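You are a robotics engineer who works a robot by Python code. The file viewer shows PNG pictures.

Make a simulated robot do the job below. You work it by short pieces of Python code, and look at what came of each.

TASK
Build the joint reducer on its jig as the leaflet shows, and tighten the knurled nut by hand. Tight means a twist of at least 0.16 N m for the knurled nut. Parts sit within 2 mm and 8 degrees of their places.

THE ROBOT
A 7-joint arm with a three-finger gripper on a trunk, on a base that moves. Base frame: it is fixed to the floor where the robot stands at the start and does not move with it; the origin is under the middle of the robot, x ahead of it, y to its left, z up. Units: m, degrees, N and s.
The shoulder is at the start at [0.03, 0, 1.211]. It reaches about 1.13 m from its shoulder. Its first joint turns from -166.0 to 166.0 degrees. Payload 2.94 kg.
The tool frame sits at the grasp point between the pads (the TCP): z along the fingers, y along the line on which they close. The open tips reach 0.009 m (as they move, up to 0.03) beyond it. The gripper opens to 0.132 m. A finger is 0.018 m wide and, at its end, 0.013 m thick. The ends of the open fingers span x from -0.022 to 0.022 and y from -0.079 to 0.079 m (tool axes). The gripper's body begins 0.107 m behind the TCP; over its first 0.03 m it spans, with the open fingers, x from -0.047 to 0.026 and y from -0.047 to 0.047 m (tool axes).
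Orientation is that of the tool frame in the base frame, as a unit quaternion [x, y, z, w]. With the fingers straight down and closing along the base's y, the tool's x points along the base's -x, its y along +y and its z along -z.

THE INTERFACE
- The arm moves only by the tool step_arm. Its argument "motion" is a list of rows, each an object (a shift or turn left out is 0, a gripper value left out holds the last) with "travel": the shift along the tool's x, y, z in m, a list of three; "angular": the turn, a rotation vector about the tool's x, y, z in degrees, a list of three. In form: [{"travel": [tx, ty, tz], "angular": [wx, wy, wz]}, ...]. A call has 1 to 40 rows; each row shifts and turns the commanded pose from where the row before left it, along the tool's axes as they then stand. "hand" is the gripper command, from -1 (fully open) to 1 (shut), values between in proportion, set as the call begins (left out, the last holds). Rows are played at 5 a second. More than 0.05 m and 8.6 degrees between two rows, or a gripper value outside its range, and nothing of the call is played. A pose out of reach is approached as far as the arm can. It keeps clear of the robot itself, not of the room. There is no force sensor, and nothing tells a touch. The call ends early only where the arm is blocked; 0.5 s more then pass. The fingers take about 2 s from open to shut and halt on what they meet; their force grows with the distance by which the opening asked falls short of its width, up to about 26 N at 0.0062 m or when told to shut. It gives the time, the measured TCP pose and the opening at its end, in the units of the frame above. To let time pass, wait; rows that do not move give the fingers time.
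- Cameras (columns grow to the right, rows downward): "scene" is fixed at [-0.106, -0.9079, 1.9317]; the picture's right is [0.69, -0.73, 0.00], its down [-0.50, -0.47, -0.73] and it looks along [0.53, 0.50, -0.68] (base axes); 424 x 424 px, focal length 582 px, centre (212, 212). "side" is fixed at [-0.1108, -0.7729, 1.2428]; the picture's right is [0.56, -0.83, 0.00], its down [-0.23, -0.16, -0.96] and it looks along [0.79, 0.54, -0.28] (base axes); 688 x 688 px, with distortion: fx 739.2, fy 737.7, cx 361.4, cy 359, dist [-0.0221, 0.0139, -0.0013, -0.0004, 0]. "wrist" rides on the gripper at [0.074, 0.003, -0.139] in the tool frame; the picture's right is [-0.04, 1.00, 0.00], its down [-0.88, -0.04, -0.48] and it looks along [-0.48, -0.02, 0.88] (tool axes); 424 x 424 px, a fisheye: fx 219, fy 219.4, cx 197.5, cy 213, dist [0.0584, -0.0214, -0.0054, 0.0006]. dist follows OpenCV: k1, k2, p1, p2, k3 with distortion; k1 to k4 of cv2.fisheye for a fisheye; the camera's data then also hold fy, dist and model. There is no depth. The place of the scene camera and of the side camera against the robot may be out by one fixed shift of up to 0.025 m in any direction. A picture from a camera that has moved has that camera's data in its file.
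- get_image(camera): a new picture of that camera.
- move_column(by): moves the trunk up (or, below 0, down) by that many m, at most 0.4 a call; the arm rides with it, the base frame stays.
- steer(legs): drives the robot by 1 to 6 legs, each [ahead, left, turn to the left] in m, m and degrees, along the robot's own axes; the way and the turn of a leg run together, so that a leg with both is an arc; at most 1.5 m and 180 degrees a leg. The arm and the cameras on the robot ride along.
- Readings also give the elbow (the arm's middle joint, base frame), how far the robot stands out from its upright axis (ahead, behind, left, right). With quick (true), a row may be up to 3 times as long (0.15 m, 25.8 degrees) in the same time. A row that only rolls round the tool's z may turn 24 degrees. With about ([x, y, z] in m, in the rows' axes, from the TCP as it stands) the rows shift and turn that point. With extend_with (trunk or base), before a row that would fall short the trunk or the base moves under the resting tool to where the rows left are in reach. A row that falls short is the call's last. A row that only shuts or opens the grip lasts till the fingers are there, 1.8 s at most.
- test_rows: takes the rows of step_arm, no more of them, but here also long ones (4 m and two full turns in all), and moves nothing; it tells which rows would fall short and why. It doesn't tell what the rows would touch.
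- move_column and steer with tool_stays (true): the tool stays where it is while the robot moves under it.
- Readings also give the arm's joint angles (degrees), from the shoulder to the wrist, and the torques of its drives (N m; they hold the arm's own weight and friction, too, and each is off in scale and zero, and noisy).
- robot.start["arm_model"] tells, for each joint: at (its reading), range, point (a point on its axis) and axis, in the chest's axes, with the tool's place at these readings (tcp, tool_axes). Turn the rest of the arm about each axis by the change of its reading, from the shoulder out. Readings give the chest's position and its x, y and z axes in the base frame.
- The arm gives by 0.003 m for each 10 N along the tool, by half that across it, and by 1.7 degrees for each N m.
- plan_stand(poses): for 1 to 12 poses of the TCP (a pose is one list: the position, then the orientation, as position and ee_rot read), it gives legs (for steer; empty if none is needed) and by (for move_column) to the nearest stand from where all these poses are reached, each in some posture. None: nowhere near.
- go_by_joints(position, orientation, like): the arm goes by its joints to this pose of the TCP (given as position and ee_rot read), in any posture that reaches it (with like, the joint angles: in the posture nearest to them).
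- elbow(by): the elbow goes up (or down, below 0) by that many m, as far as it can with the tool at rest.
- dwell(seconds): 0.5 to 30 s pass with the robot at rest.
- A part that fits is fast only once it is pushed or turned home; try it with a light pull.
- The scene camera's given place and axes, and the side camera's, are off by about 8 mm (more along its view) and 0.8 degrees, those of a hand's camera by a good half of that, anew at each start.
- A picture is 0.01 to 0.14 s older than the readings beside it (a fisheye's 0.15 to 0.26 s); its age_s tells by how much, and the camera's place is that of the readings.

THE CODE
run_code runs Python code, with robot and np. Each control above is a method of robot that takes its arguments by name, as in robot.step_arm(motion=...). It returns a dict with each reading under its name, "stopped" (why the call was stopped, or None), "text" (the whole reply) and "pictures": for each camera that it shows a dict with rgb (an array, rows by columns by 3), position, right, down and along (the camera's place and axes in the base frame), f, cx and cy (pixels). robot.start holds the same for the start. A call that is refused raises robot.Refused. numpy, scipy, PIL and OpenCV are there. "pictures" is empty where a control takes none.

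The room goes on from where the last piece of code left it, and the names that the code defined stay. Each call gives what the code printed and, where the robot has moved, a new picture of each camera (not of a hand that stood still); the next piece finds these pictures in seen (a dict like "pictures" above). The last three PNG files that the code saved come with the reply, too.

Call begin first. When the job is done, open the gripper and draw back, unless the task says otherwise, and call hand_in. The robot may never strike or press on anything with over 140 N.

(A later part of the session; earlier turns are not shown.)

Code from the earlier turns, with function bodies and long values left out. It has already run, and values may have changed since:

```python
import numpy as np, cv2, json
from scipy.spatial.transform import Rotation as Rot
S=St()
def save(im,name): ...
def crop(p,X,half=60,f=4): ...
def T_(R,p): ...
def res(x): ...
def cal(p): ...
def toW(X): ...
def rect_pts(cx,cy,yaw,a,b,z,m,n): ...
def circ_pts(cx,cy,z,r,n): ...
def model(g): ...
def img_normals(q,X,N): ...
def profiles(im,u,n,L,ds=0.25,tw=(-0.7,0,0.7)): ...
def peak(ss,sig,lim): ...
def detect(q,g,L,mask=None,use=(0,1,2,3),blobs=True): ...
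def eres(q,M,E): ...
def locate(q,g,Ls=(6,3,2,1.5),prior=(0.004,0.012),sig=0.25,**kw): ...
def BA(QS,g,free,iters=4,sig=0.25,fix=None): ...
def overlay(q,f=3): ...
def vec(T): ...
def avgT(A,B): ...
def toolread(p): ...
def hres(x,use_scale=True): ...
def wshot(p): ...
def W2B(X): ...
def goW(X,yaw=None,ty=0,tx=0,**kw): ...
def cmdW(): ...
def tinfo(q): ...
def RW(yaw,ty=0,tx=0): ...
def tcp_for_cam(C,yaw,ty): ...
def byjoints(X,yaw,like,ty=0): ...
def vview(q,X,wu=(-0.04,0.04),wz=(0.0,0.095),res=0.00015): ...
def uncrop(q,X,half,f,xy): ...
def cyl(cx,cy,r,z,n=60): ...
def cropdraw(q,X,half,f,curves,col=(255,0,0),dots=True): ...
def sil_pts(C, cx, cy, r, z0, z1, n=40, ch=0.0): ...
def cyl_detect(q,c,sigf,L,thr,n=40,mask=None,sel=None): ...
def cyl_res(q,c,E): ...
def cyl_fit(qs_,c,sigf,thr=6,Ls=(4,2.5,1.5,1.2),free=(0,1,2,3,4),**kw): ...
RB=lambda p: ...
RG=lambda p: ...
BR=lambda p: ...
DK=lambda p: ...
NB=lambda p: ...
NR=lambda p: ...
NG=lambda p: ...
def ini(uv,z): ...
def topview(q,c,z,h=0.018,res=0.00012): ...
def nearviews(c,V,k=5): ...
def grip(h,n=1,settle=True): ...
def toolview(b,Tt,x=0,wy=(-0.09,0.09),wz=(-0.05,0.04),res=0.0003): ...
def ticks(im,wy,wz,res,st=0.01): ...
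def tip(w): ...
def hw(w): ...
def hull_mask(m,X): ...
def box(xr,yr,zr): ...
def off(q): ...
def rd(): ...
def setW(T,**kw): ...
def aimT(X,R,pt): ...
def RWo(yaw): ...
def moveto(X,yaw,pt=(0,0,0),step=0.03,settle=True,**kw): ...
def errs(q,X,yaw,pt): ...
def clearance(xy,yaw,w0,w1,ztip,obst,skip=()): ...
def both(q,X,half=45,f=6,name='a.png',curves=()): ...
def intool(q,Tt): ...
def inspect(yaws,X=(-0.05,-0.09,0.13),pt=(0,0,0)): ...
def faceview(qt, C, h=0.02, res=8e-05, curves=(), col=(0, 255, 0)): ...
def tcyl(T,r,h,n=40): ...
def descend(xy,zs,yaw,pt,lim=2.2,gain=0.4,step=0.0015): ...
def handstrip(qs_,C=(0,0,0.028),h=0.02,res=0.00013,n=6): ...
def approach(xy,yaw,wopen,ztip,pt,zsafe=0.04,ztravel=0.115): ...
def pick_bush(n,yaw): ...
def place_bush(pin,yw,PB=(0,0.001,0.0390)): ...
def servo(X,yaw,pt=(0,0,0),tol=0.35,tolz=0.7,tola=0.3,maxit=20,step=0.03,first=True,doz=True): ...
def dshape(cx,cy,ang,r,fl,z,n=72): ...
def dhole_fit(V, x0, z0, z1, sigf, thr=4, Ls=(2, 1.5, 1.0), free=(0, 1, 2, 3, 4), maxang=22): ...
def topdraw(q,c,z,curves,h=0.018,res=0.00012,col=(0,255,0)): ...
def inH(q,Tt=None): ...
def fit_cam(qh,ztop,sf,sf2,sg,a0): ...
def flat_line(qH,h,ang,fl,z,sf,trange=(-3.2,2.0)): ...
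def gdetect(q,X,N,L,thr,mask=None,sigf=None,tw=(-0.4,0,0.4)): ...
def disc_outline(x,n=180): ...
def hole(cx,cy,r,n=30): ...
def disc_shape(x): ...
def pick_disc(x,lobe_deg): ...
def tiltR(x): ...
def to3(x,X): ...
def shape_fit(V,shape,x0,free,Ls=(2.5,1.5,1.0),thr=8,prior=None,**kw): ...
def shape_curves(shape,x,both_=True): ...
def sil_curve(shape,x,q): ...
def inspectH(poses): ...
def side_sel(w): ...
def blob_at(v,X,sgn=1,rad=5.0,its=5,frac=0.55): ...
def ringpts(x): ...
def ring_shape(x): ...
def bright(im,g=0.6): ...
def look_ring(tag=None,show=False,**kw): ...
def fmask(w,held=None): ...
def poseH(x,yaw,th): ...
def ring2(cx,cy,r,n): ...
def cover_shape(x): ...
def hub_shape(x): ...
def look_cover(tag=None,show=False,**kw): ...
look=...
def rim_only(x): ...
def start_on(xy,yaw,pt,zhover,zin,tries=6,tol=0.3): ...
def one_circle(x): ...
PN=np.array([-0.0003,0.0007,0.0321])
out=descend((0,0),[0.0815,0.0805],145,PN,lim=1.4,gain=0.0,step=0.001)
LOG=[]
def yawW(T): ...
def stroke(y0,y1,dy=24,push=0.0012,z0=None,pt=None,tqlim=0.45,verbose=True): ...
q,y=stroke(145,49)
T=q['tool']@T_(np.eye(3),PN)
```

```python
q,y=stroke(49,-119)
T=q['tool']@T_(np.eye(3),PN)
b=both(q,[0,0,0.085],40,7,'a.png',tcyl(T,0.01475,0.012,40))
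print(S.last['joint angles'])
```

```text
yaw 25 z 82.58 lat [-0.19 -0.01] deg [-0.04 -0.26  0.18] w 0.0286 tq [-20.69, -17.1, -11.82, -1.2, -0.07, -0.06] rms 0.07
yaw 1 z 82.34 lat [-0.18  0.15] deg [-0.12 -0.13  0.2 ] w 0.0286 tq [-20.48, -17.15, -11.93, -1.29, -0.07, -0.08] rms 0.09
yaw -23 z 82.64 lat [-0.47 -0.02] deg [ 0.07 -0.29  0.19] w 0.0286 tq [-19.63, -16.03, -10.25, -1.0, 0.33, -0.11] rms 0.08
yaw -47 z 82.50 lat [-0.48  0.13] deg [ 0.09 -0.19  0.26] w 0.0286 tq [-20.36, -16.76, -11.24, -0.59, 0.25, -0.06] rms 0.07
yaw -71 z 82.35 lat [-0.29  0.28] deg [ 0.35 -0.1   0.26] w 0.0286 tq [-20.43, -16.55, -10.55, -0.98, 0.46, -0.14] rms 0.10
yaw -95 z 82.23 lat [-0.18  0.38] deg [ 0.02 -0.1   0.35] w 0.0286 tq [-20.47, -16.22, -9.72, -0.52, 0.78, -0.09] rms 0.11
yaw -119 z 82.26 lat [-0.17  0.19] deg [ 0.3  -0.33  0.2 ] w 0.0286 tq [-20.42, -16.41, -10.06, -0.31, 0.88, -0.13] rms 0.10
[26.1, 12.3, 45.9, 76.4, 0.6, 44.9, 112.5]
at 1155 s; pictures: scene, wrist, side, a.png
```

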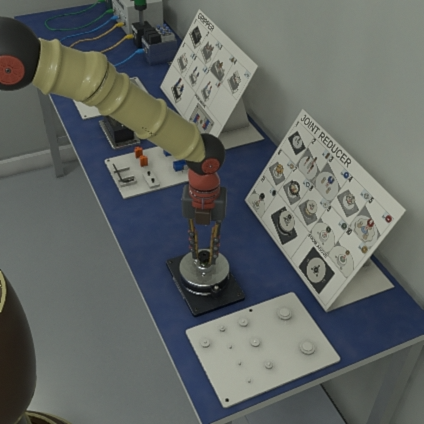

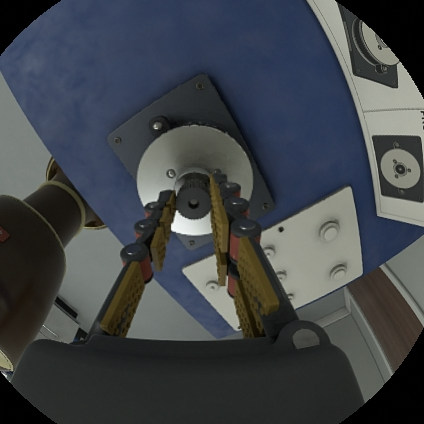

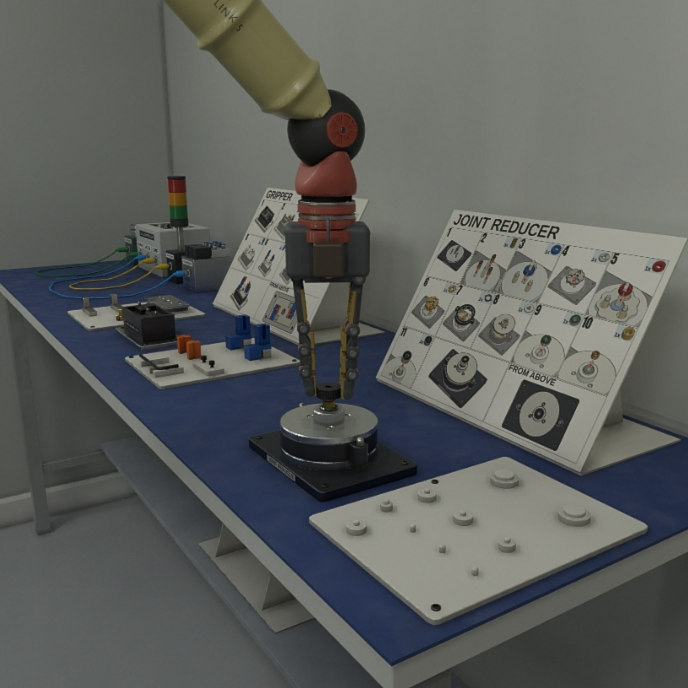

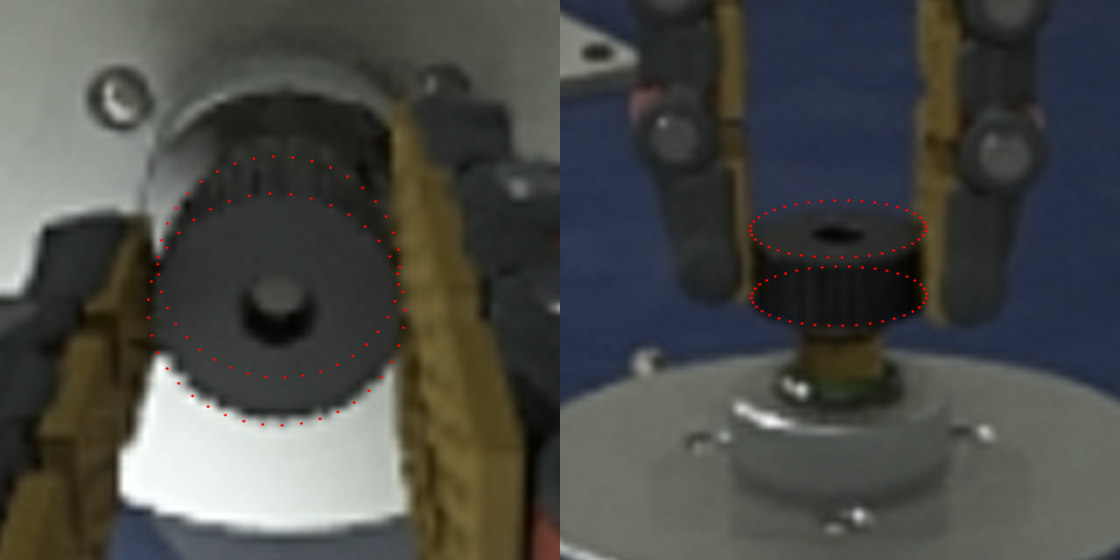

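```python
q,y=stroke(-119,-165)
print(S.last['joint angles'])
z=(q['tool']@np.r_[PN,1])[2]
for dz in (0.0,0.0015):
    X=[0,0,z+dz]; moveto(X,y,PN,step=0.001); q=look(); print('cmd %.2f meas %.2f'%((z+dz)*1000,(q['tool']@np.r_[PN,1])[2]*1000),S.last['joint torques'])
moveto([0,0,z],y,PN,step=0.001); q=look(); print((q['tool']@np.r_[PN,1])*1000,S.last['joint torques'])
```

```text
yaw -142 z 82.12 lat [-0.12  0.29] deg [ 0.14 -0.3   0.17] w 0.0286 tq [-20.7, -16.31, -9.85, -0.4, 0.76, -0.1] rms 0.08
yaw -165 z 82.06 lat [-0.22  0.25] deg [ 0.04 -0.3   0.07] w 0.0286 tq [-20.63, -16.07, -9.67, -0.61, 0.83, -0.02] rms 0.11
[26.0, 12.6, 45.4, 76.7, 0.3, 44.8, 158.9]
cmd 82.06 meas 82.15 [4.16, -21.38, -16.8, -10.1, -0.56, 1.04, -0.09]
cmd 83.56 meas 82.12 [5.47, -23.14, -18.17, -11.38, -1.31, 1.13, -0.1]
[  -0.2771    0.2858   82.1466 1000.    ] [4.37, -20.96, -17.37, -11.46, -0.84, 0.57, -0.08]
at 1161 s; pictures: scene, wrist, side
```

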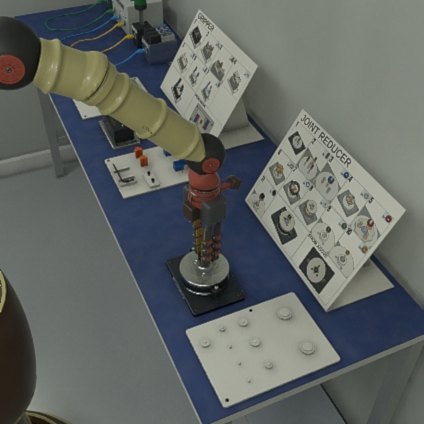

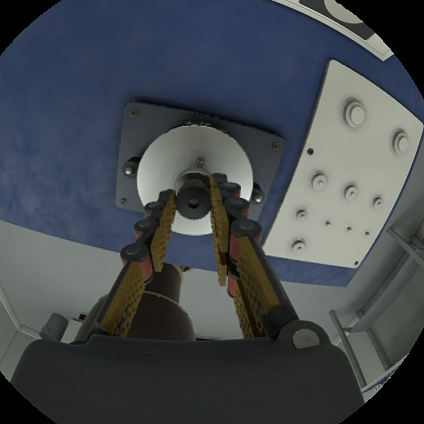

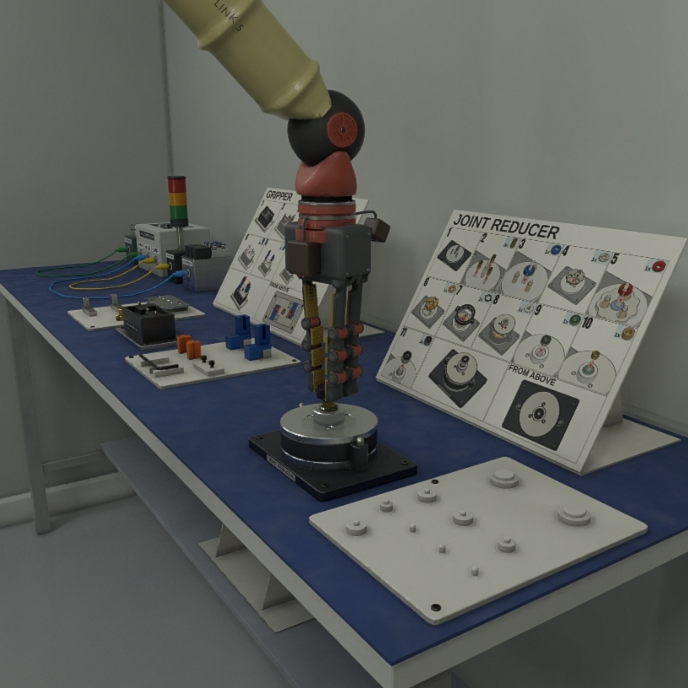

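```python
ZN=0.0821
PN0=np.array([-0.0003,0.0007,0.0321])
def rewind(y0,y1,zn,deeper=0.0):
    global PN
    grip(hw(0.046)); S.held=(0,0,0.016,0.019,0.034)
    pt=PN0-[0,0,deeper]
    moveto([0,0,zn],y0,pt)
    moveto([0,0,zn],y1,pt)
    q=servo([0,0,zn],y1,pt,tol=0.4,tolz=0.5,step=0.002,first=False)
    w=grip(hw(0.020),n=1); 
    q=look(); PN=(np.linalg.inv(q['tool'])@[0,0,zn,1])[:3]
    print('regrip w',w,'PN',np.round(PN*1000,2),'tq',S.last['joint torques'])
    return q
q=rewind(-165,150,ZN,deeper=0.002)
q,y=stroke(150,57)
T=q['tool']@T_(np.eye(3),PN)
b=both(q,[0,0,0.085],40,7,'a.png',tcyl(T,0.01475,0.012,40))
save(bright(crop(b,[0,0,0.08],30,12)),'b.png')
```

```text
servo it 8 err mm [-0.17  0.39  0.25] deg [ 0.09 -0.15  0.09] bias [ 2.8 -0.1  2.2] rms 0.08 n 117 w 0.0459
regrip w 0.0289 PN [-0.59  0.42 30.3 ] tq [2.06, -22.07, -17.81, -12.52, 0.5, -0.04, -0.12]
yaw 127 z 82.07 lat [-0.26  0.03] deg [-0.13  0.14 -0.29] w 0.0289 tq [-19.97, -16.91, -12.31, 0.42, -0.62, -0.08] rms 0.11
yaw 104 z 82.16 lat [-0.22 -0.08] deg [ 0.06  0.12 -0.01] w 0.0289 tq [-20.02, -16.77, -11.88, -0.2, -0.29, -0.06] rms 0.09
yaw 80 z 81.77 lat [-0.28 -0.12] deg [ 0.15  0.08 -0.07] w 0.0289 tq [-21.45, -17.11, -11.55, -0.43, -0.21, -0.16] rms 0.08
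yaw 57 z 81.65 lat [-0.23 -0.05] deg [ 0.13  0.   -0.07] w 0.0289 tq [-21.39, -17.13, -11.65, -0.69, -0.15, -0.08] rms 0.08
at 1189 s; pictures: scene, wrist, side, a.png, b.png
```

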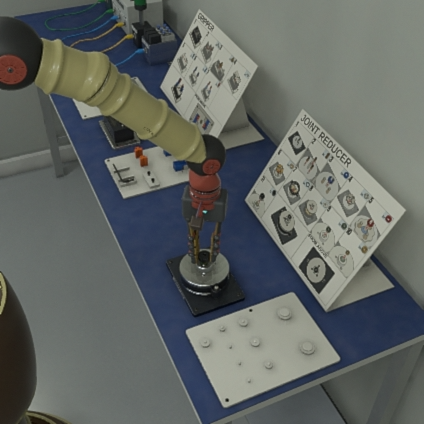

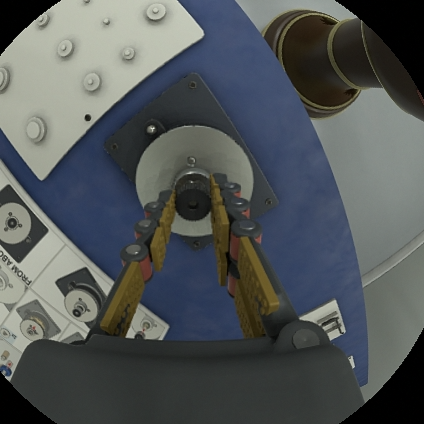

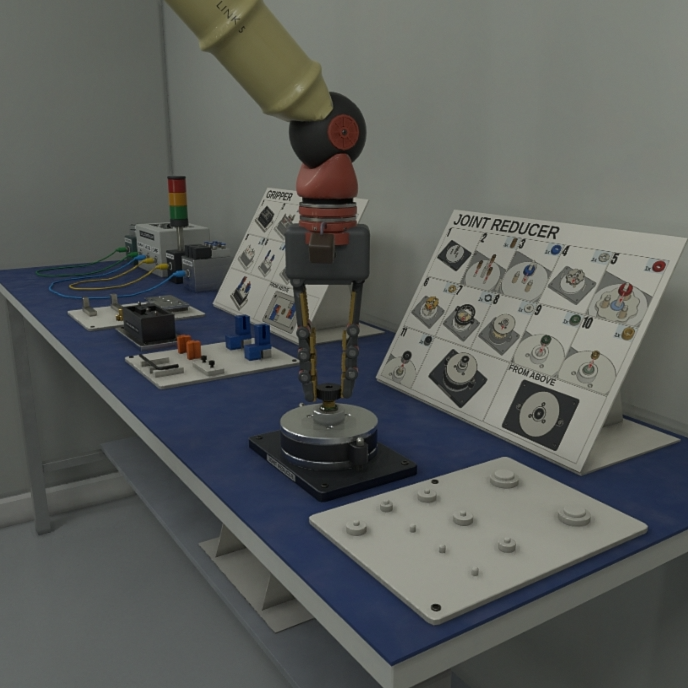

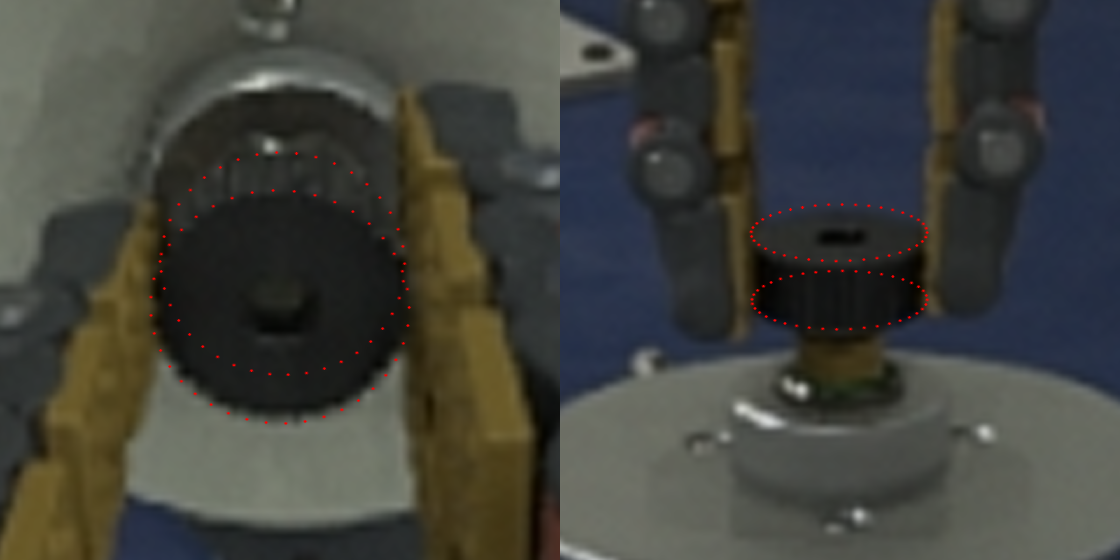

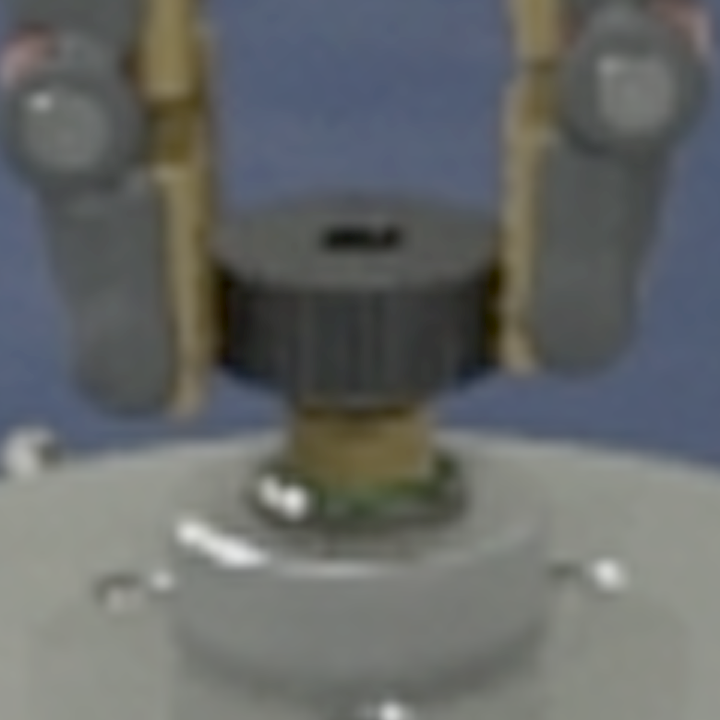

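```python
PN[:2]=[-0.0004,0.0005]
q,y=stroke(57,-165,tqlim=0.2)
print(y)
if y<=-164.9:
    ZN=np.mean([l[1] for l in LOG[-2:]])-0.00004
    moveto([0,0,ZN],y,PN)
    q=rewind(-165,150,ZN,deeper=0.002); PN[:2]=[-0.0004,0.0005]
    q,y=stroke(150,57,tqlim=0.2)
T=q['tool']@T_(np.eye(3),PN)
b=both(q,[0,0,0.085],40,7,'a.png',tcyl(T,0.01475,0.012,40))
save(bright(crop(b,[0,0,0.08],30,12)),'b.png')
```

```text
yaw 35 z 81.58 lat [-0.47 -0.01] deg [ 0.08  0.02 -0.21] w 0.0289 tq [-20.91, -17.38, -12.62, 0.27, -0.42, -0.13] rms 0.05
yaw 13 z 81.56 lat [-0.26  0.31] deg [ 0.07  0.14 -0.4 ] w 0.0289 tq [-21.07, -17.22, -12.06, -0.24, -0.07, -0.13] rms 0.11
yaw -10 z 81.21 lat [-0.38  0.49] deg [ 0.08  0.14 -0.09] w 0.0289 tq [-21.18, -17.02, -11.71, -0.67, -0.1, -0.04] rms 0.09
yaw -32 z 81.34 lat [-0.4   0.43] deg [ 0.04 -0.2  -0.38] w 0.0289 tq [-20.79, -16.93, -11.47, -1.29, 0.33, -0.04] rms 0.07
yaw -54 z 81.32 lat [-0.2   0.38] deg [ 0.21 -0.04 -0.28] w 0.0289 tq [-21.12, -16.8, -11.16, -1.04, 0.25, -0.12] rms 0.09
yaw -76 z 80.99 lat [-0.16  0.47] deg [ 0.05 -0.08 -0.34] w 0.0289 tq [-20.62, -16.48, -10.5, -0.64, 0.8, -0.05] rms 0.12
yaw -98 z 81.11 lat [0.14 0.38] deg [-0.05 -0.11 -0.36] w 0.0289 tq [-21.1, -16.26, -9.99, -0.56, 0.62, -0.05] rms 0.09
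yaw -121 z 81.01 lat [0.07 0.23] deg [-0.2  -0.25 -0.43] w 0.0289 tq [-21.07, -15.59, -8.42, -0.5, 1.47, -0.08] rms 0.12
yaw -143 z 80.86 lat [0.13 0.07] deg [-0.16  0.14 -0.39] w 0.0289 tq [-21.06, -16.53, -10.69, -0.57, 0.8, -0.1] rms 0.06
yaw -165 z 80.89 lat [-0.06  0.08] deg [-0.04 -0.33 -0.33] w 0.0289 tq [-20.86, -15.79, -8.82, -0.21, 1.3, -0.07] rms 0.10
-165.0
servo it 8 err mm [-0.54  0.11 -0.46] deg [-0.09  0.27  0.16] bias [ 3.5 -0.3  1.6] rms 0.06 n 111 w 0.0465
regrip w 0.029 PN [-0.6   0.91 29.97] tq [2.07, -22.05, -17.04, -10.87, 0.42, 0.73, -0.07]
yaw 127 z 81.06 lat [0.12 0.11] deg [-0.3  -0.24  0.17] w 0.029 tq [-20.63, -15.96, -9.84, 0.41, 0.86, -0.09] rms 0.12
yaw 104 z 80.70 lat [ 0.15 -0.07] deg [-0.32 -0.21  0.27] w 0.029 tq [-20.5, -16.1, -10.19, 1.23, 0.59, -0.03] rms 0.13
yaw 80 z 80.69 lat [ 0.24 -0.3 ] deg [-0.2  -0.23  0.14] w 0.029 tq [-20.86, -15.64, -9.56, 0.64, 0.74, -0.17] rms 0.10
yaw 57 z 80.49 lat [ 0.01 -0.44] deg [-0.2  -0.14  0.24] w 0.029 tq [-20.51, -16.48, -11.14, 0.29, -0.03, -0.08] rms 0.09
at 1232 s; pictures: scene, wrist, side, a.png, b.png
```

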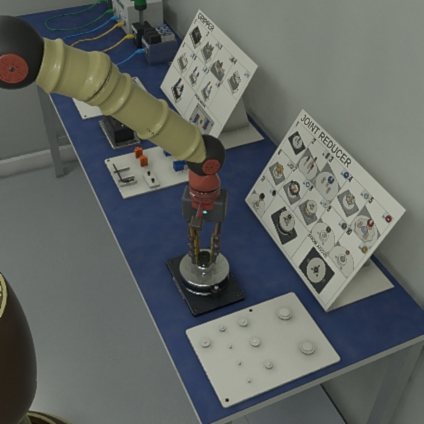

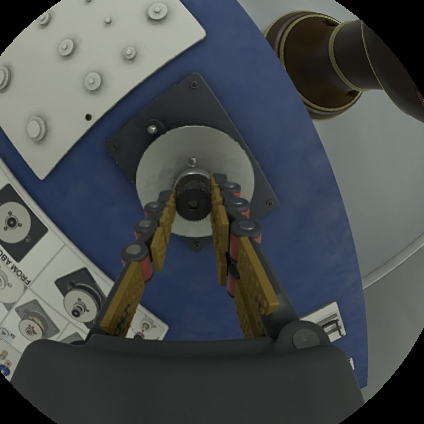

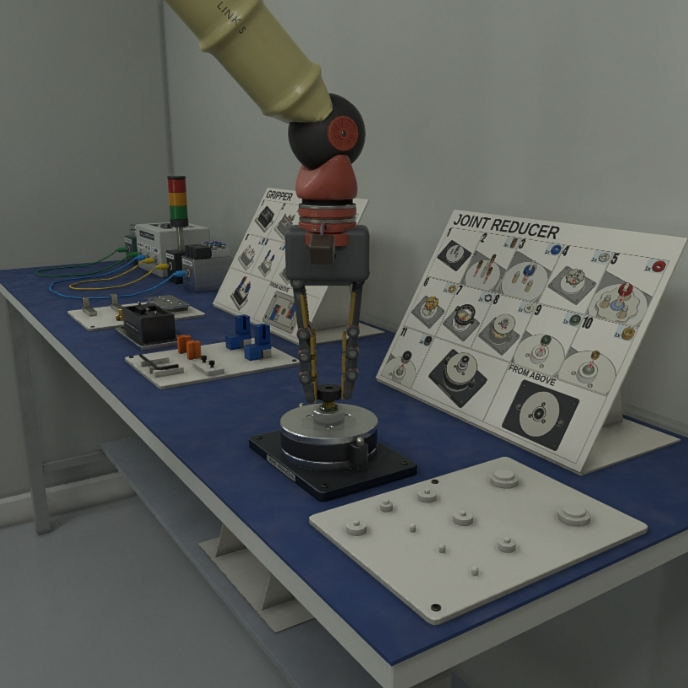

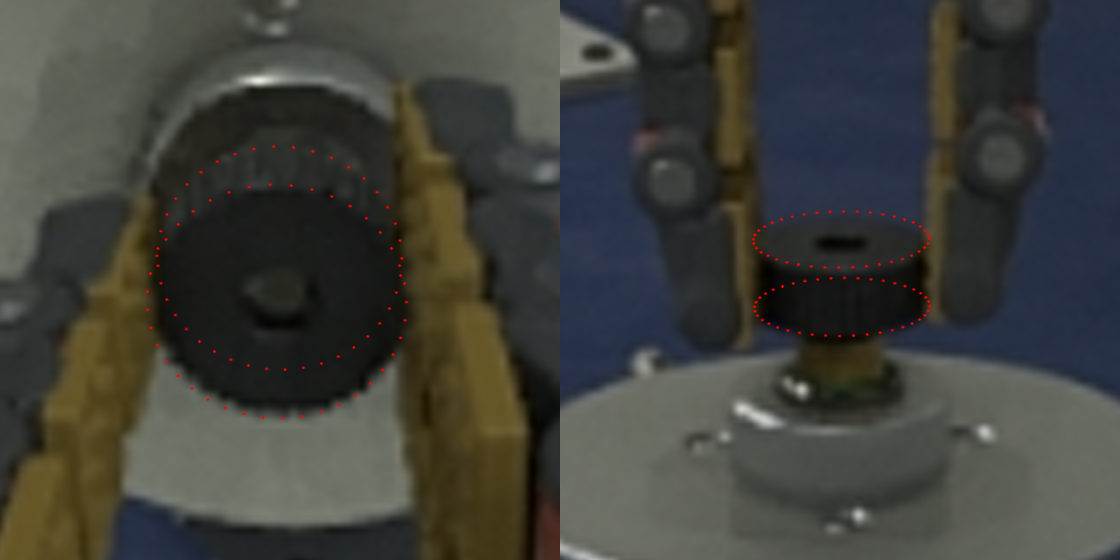

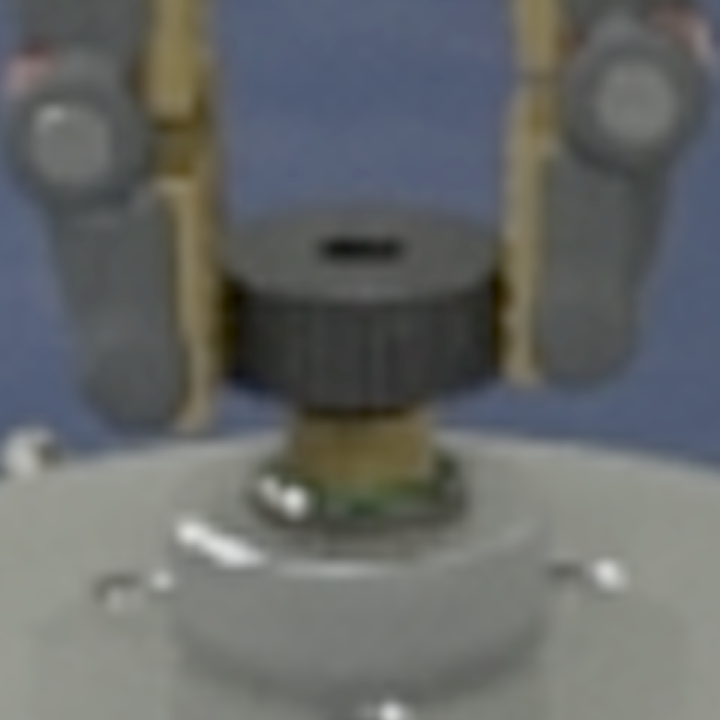

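```python
def cycle(y,yend=57,tqlim=0.2):
    global ZN,PN
    q,y=stroke(y,-165,tqlim=tqlim)
    if y<=-164.9 and abs(LOG[-1][7]+0.12)<=tqlim:
        ZN=np.mean([l[1] for l in LOG[-2:]])-0.00004
        moveto([0,0,ZN],y,PN)
        q=rewind(-165,150,ZN,deeper=0.002); PN[:2]=[-0.0004,0.0006]
        q,y=stroke(150,yend,tqlim=tqlim)
    T=q['tool']@T_(np.eye(3),PN)
    b=both(q,[0,0,0.085],40,7,'a.png',tcyl(T,0.01475,0.012,40))
    save(bright(crop(b,[0,0,0.08],30,12)),'b.png')
    return q,y
q,y=cycle(57)
```

```text
yaw 35 z 80.32 lat [-0.02 -0.29] deg [-0.12 -0.16  0.18] w 0.029 tq [-19.91, -14.94, -8.61, 0.03, 0.76, -0.06] rms 0.07
yaw 13 z 80.20 lat [-0.19 -0.11] deg [-0.13 -0.04 -0.07] w 0.029 tq [-21.91, -17.05, -11.17, -0.65, 0.35, -0.05] rms 0.09
yaw -10 z 80.14 lat [-0.36 -0.17] deg [-0.16 -0.05  0.09] w 0.029 tq [-20.96, -15.95, -9.68, -0.27, 0.95, -0.08] rms 0.09
yaw -32 z 80.28 lat [-0.56 -0.09] deg [-0.15 -0.07  0.16] w 0.029 tq [-20.7, -16.0, -9.62, -0.57, 1.01, -0.05] rms 0.09
yaw -54 z 80.18 lat [-0.54 -0.04] deg [-0.06  0.01 -0.02] w 0.029 tq [-20.86, -15.75, -9.32, -0.29, 0.93, -0.13] rms 0.09
yaw -76 z 80.04 lat [-0.48  0.18] deg [0.17 0.03 0.18] w 0.029 tq [-21.02, -15.53, -8.73, -0.84, 1.32, -0.11] rms 0.10
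yaw -98 z 79.98 lat [-0.56  0.27] deg [ 0.38 -0.18  0.14] w 0.029 tq [-20.69, -15.69, -9.15, -0.22, 1.07, -0.1] rms 0.09
yaw -121 z 79.90 lat [-0.42  0.3 ] deg [ 0.15 -0.07 -0.13] w 0.029 tq [-20.72, -15.9, -10.21, -0.46, 0.35, -0.11] rms 0.11
yaw -143 z 79.87 lat [-0.29  0.33] deg [ 0.18 -0.24 -0.26] w 0.029 tq [-21.56, -16.11, -9.29, -0.35, 1.15, -0.07] rms 0.05
yaw -165 z 79.73 lat [-0.38  0.5 ] deg [-0.   -0.26 -0.09] w 0.029 tq [-20.34, -16.35, -11.09, 0.21, 0.18, -0.12] rms 0.11
servo it 3 err mm [-0.33  0.12  0.07] deg [ 0.09 -0.28  0.12] bias [ 4.8 -1.8  1.2] rms 0.10 n 114 w 0.0459
regrip w 0.0289 PN [-0.32  0.47 30.22] tq [2.16, -22.38, -17.55, -12.37, 0.53, -0.16, -0.12]
yaw 127 z 79.84 lat [-0.11 -0.12] deg [ 0.1  -0.12 -0.11] w 0.0289 tq [-21.31, -17.27, -12.77, 0.29, -0.58, -0.21] rms 0.10
yaw 104 z 79.75 lat [-0.23 -0.09] deg [ 0.09 -0.1  -0.15] w 0.0289 tq [-21.48, -17.66, -13.79, 0.26, -1.13, -0.1] rms 0.12
yaw 80 z 79.55 lat [-0.31 -0.14] deg [ 0.16 -0.12  0.19] w 0.0289 tq [-21.69, -17.58, -13.38, -0.2, -0.81, -0.13] rms 0.11
yaw 57 z 79.33 lat [-0.33 -0.02] deg [ 0.25 -0.28  0.22] w 0.0289 tq [-20.73, -16.35, -11.2, -0.62, -0.26, -0.12] rms 0.08
at 1270 s; pictures: scene, wrist, side, a.png, b.png
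```

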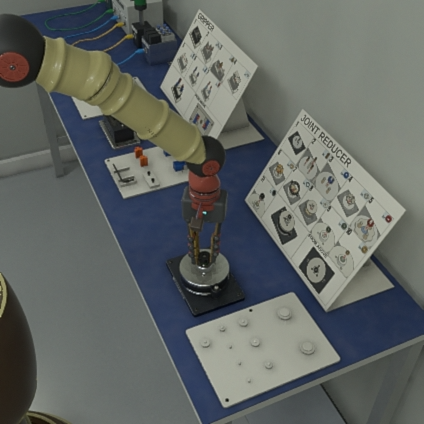

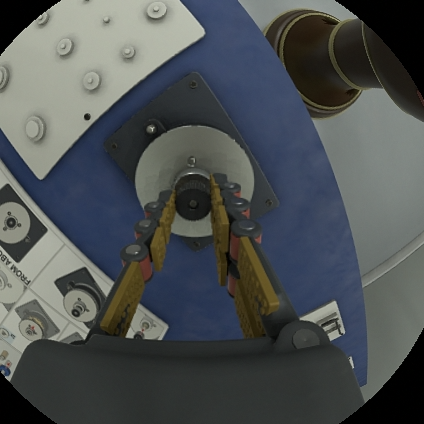

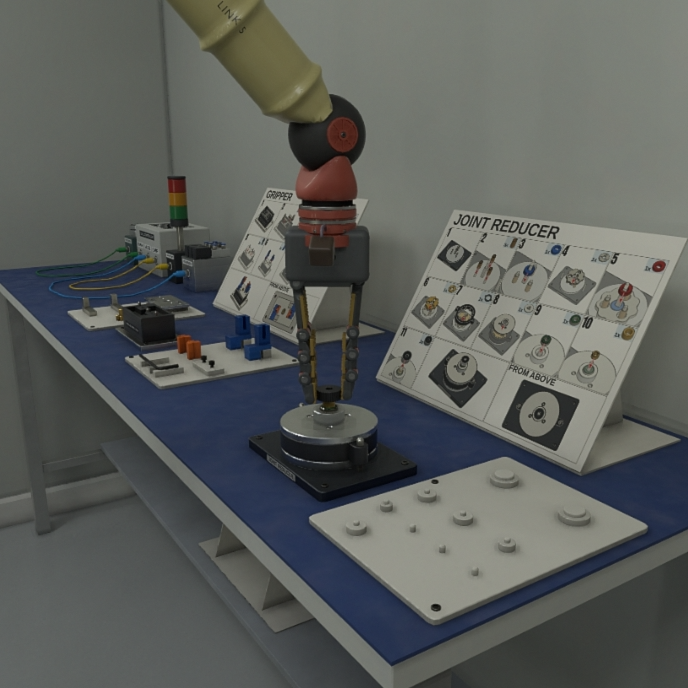

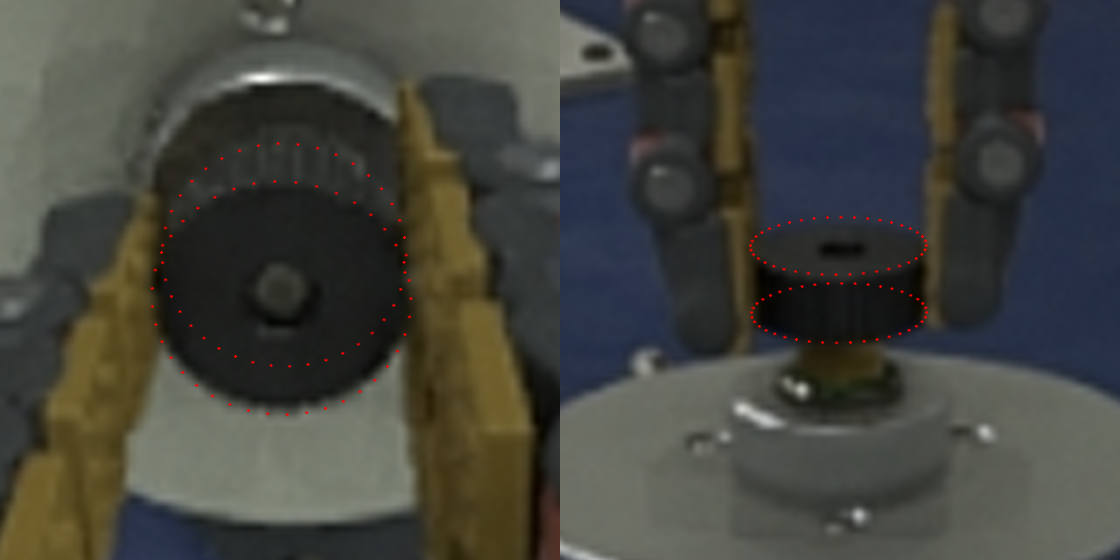

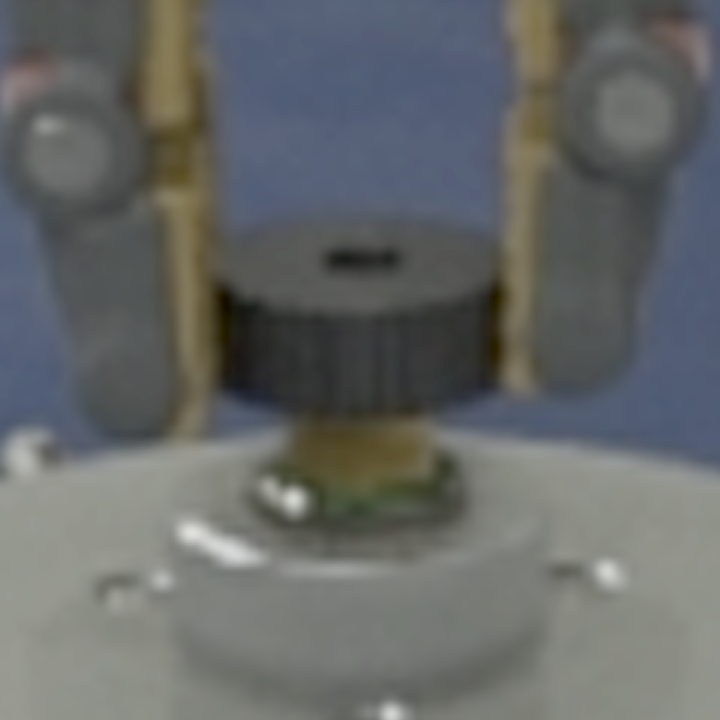

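```python
q,y=cycle(57)
print(S.last['joint angles'],S.last['robot x, y, heading'])
```

```text
yaw 35 z 79.27 lat [-0.27  0.19] deg [ 0.06 -0.16 -0.18] w 0.0289 tq [-20.59, -16.53, -11.89, -0.16, -0.5, -0.12] rms 0.07
yaw 13 z 79.14 lat [-0.21  0.43] deg [-0.06 -0.11  0.01] w 0.0289 tq [-21.43, -17.01, -12.1, -0.22, -0.18, -0.15] rms 0.10
yaw -10 z 79.21 lat [-0.13  0.37] deg [-0.07 -0.11 -0.19] w 0.0289 tq [-20.62, -16.33, -11.45, -0.21, -0.28, -0.16] rms 0.11
yaw -32 z 79.22 lat [-0.18  0.33] deg [-0.04 -0.12 -0.14] w 0.0289 tq [-20.64, -16.13, -10.81, -1.23, 0.05, -0.01] rms 0.07
yaw -54 z 79.11 lat [0.01 0.3 ] deg [ 0.06 -0.02 -0.06] w 0.0289 tq [-21.28, -16.88, -11.44, -0.32, -0.13, -0.09] rms 0.09
yaw -76 z 78.63 lat [0.11 0.23] deg [ 0.13  0.04 -0.23] w 0.0289 tq [-21.5, -16.02, -9.81, -0.17, 0.48, -0.15] rms 0.09
yaw -98 z 78.89 lat [-0.07  0.16] deg [ 0.21 -0.18 -0.13] w 0.0289 tq [-20.26, -15.56, -9.63, -0.25, 0.5, -0.08] rms 0.08
yaw -121 z 78.85 lat [-0.01 -0.05] deg [ 0.27 -0.3   0.14] w 0.0289 tq [-21.35, -15.96, -9.98, -0.26, 0.54, -0.09] rms 0.11
yaw -143 z 78.61 lat [-0.01 -0.14] deg [-0.02 -0.26 -0.2 ] w 0.0289 tq [-20.97, -16.1, -10.05, -0.61, 0.73, -0.11] rms 0.06
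yaw -165 z 78.74 lat [-0.18 -0.1 ] deg [ 0.   -0.51 -0.15] w 0.0289 tq [-20.42, -15.38, -9.44, -0.34, 0.35, -0.05] rms 0.13
servo it 14 err mm [-0.32  0.3   0.16] deg [ 0.12 -0.03 -0.01] bias [ 5.6 -2.5  1.4] rms 0.09 n 109 w 0.0466
regrip w 0.0289 PN [-0.4   0.83 30.34] tq [2.34, -22.09, -16.76, -10.64, 0.52, 0.79, -0.11]
yaw 127 z 78.85 lat [ 0.16 -0.05] deg [ 0.19 -0.04  0.05] w 0.0289 tq [-21.41, -16.06, -9.93, -0.24, 0.69, -0.15] rms 0.08
yaw 104 z 78.65 lat [ 0.22 -0.13] deg [ 0.25 -0.07 -0.06] w 0.0289 tq [-21.34, -16.47, -11.12, -0.41, 0.09, -0.13] rms 0.08
yaw 80 z 78.32 lat [ 0.02 -0.3 ] deg [0.07 0.03 0.2 ] w 0.0289 tq [-21.48, -16.86, -12.14, -0.75, -0.53, -0.08] rms 0.10
yaw 57 z 78.33 lat [-0.02 -0.35] deg [ 0.25 -0.13 -0.04] w 0.0289 tq [-21.31, -16.49, -11.09, -0.44, 0.09, -0.15] rms 0.07
[26.2, 17.6, 34.8, 84.1, 0.5, 43.2, -63.4] [0.0049, 0.0096, -1.9]
at 1319 s; pictures: scene, wrist, side, a.png, b.png
```

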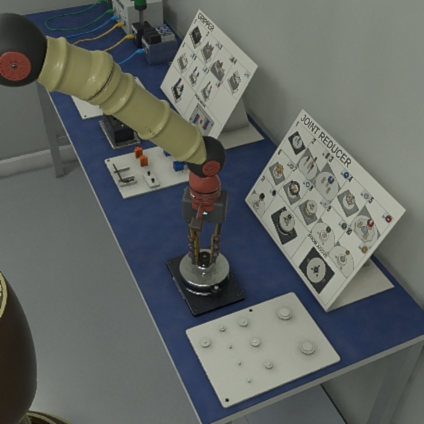

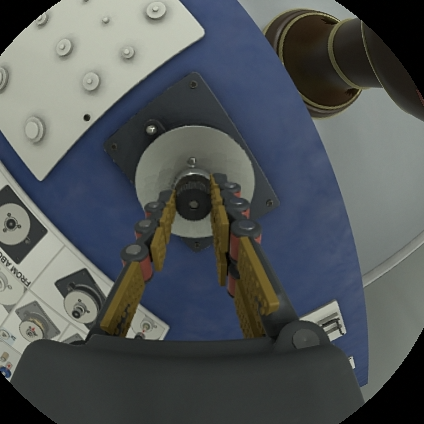

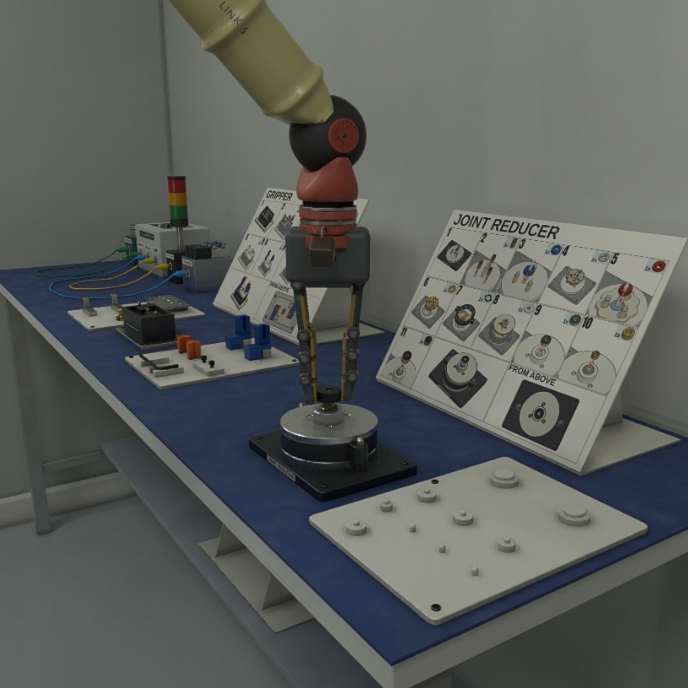

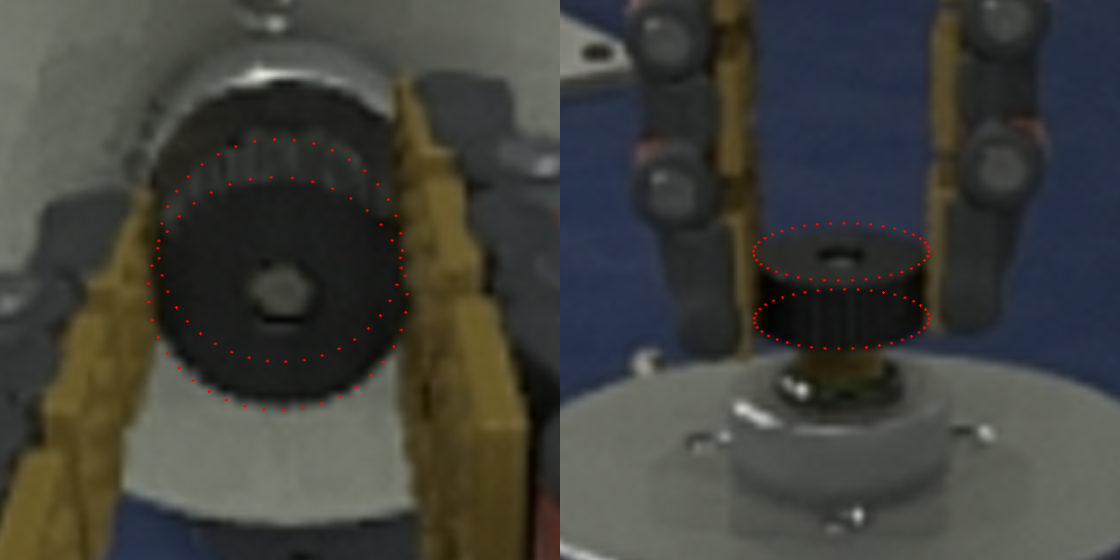

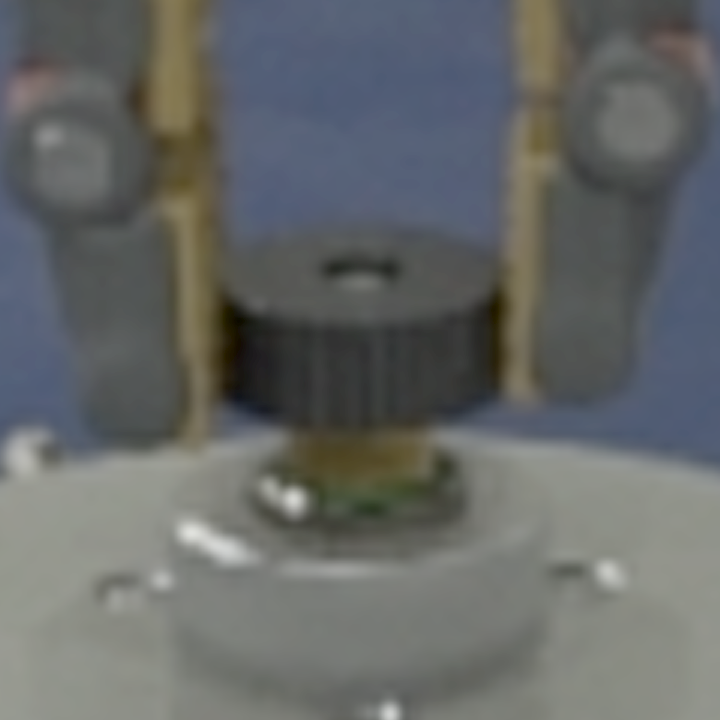

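```python
def cycle(y,yend=57,tqlim=0.17,dy=16):
    global ZN,PN
    q,y=stroke(y,-165,dy=dy,tqlim=tqlim)
    if y<=-164.9 and abs(LOG[-1][7]+0.12)<=tqlim:
        ZN=np.mean([l[1] for l in LOG[-3:]])-0.00005
        moveto([0,0,ZN],y,PN)
        q=rewind(-165,150,ZN,deeper=0.002); PN[:2]=[-0.0004,0.0006]
        q,y=stroke(150,yend,dy=dy,tqlim=tqlim)
    T=q['tool']@T_(np.eye(3),PN)
    b=both(q,[0,0,0.085],40,7,'a.png',tcyl(T,0.01475,0.012,40))
    save(bright(crop(b,[0,0,0.08],30,12)),'b.png')
    return q,y
q,y=cycle(57)
print(S.last['joint angles'],S.last['trunk travel left (down, up)'])
```

```text
yaw 41 z 78.28 lat [-0.03 -0.26] deg [ 0.24 -0.25  0.03] w 0.0289 tq [-21.33, -16.67, -11.3, -0.38, 0.05, -0.12] rms 0.06
yaw 25 z 77.99 lat [-0.22 -0.11] deg [ 0.07 -0.32 -0.12] w 0.0289 tq [-21.38, -16.62, -11.37, -0.53, -0.03, -0.06] rms 0.06
yaw 9 z 77.92 lat [-0.15  0.04] deg [ 0.01 -0.07 -0.03] w 0.0289 tq [-21.35, -16.93, -12.36, -0.83, -0.59, -0.02] rms 0.11
yaw -6 z 77.83 lat [-0.24  0.05] deg [ 0.04 -0.03  0.1 ] w 0.0289 tq [-21.49, -16.41, -10.77, -1.24, 0.33, 0.0] rms 0.10
yaw -22 z 77.86 lat [-0.24 -0.04] deg [ 0.18 -0.1   0.37] w 0.0289 tq [-21.36, -16.36, -10.76, -0.95, 0.39, 0.13] rms 0.07
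CHECK
[26.3, 17.6, 34.7, 84.4, 0.5, 43.0, 15.5] [-0.258, 0.282]
at 1326 s; pictures: scene, wrist, side, a.png, b.png
```

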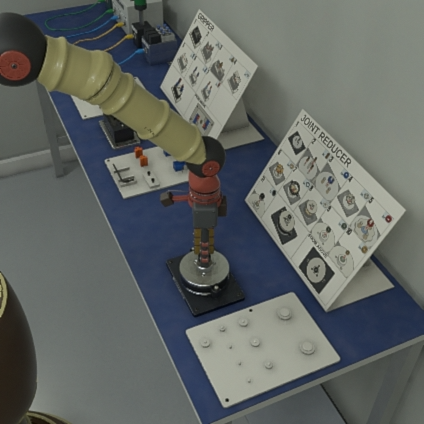

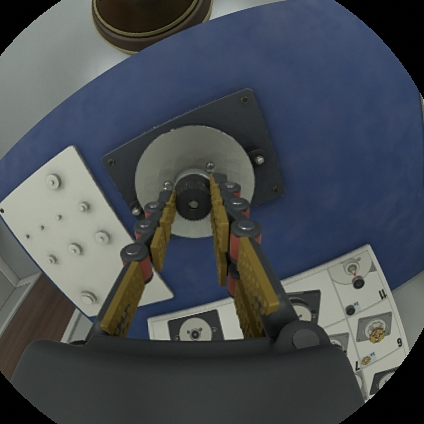

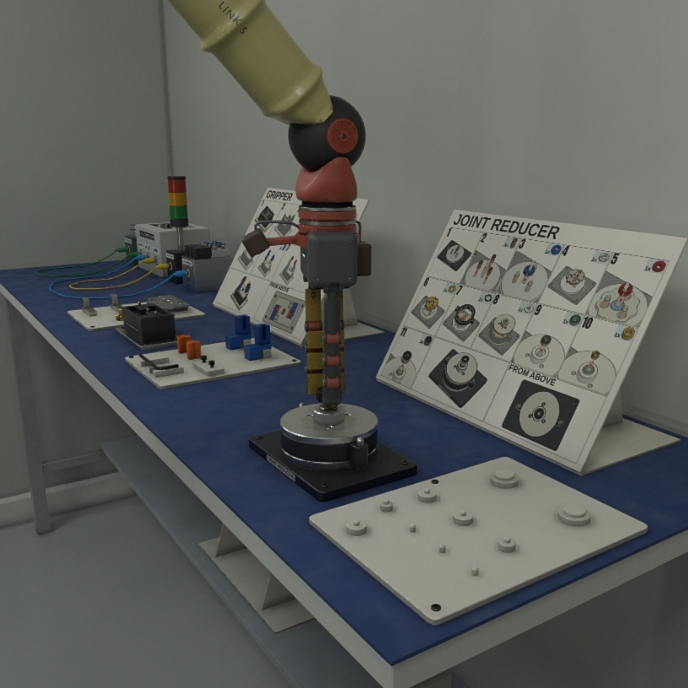

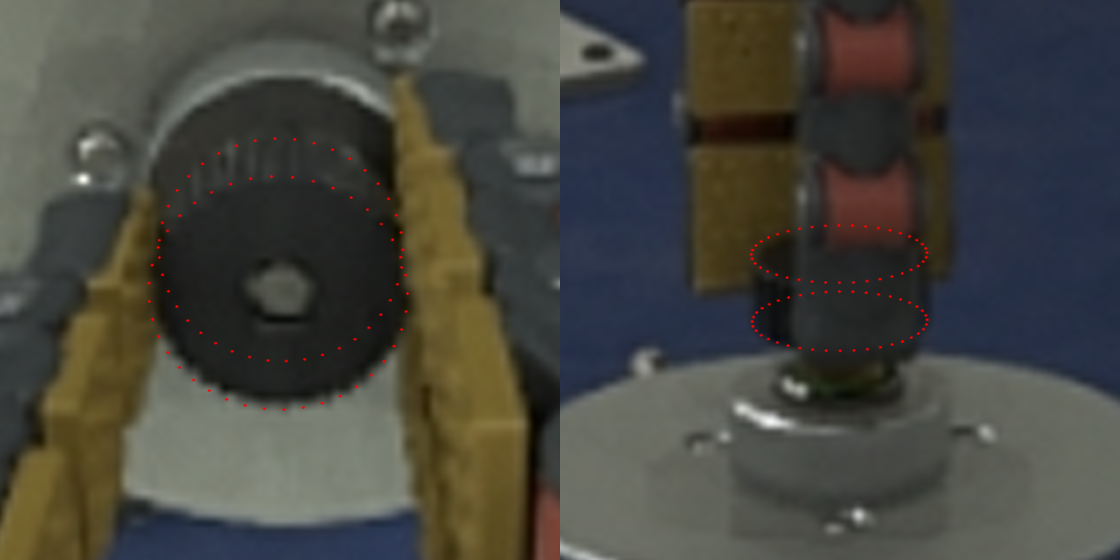

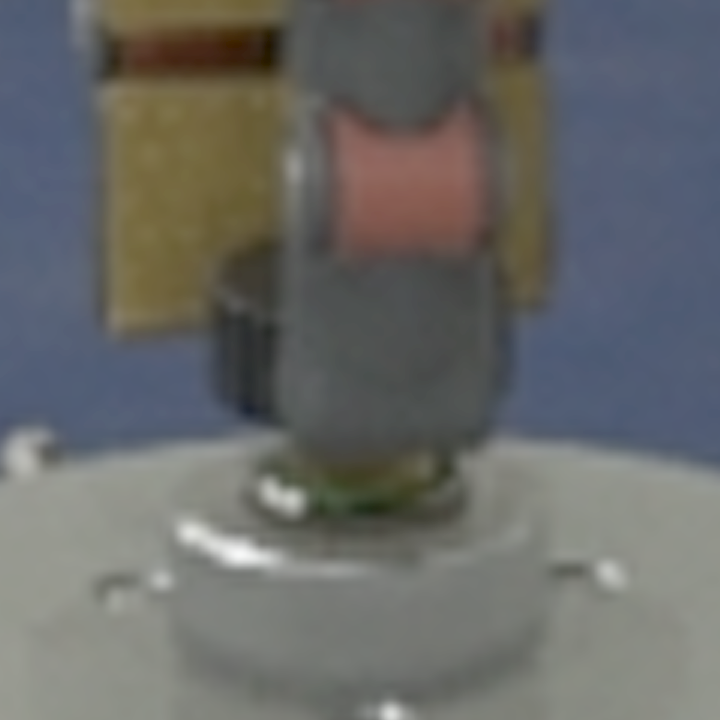

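```python
base=np.array([l[7] for l in LOG[:-4]]); print('free-running j7 torque',base.mean().round(3),base.std().round(3),len(base))
def tq7(n=12):
    v=[]
    for i in range(n):
        S.last=robot.dwell(seconds=0.5); v.append(S.last['joint torques'][6])
    return np.array(v)
v=tq7(); print(y,v,v.mean().round(3),v.std().round(3))
q=look(); print(np.round(-np.degrees(errs(q,[0,0,0.0778],y,PN)[1]),2))
```

```text
free-running j7 torque -0.098 0.041 60
-22.285714285714292 [ 0.2   0.17  0.17  0.06  0.14  0.06  0.07  0.08 -0.04  0.08  0.01 -0.02] 0.082 0.073
[ 0.19 -0.1   0.17]
at 1332 s; pictures: scene, wrist, side
```

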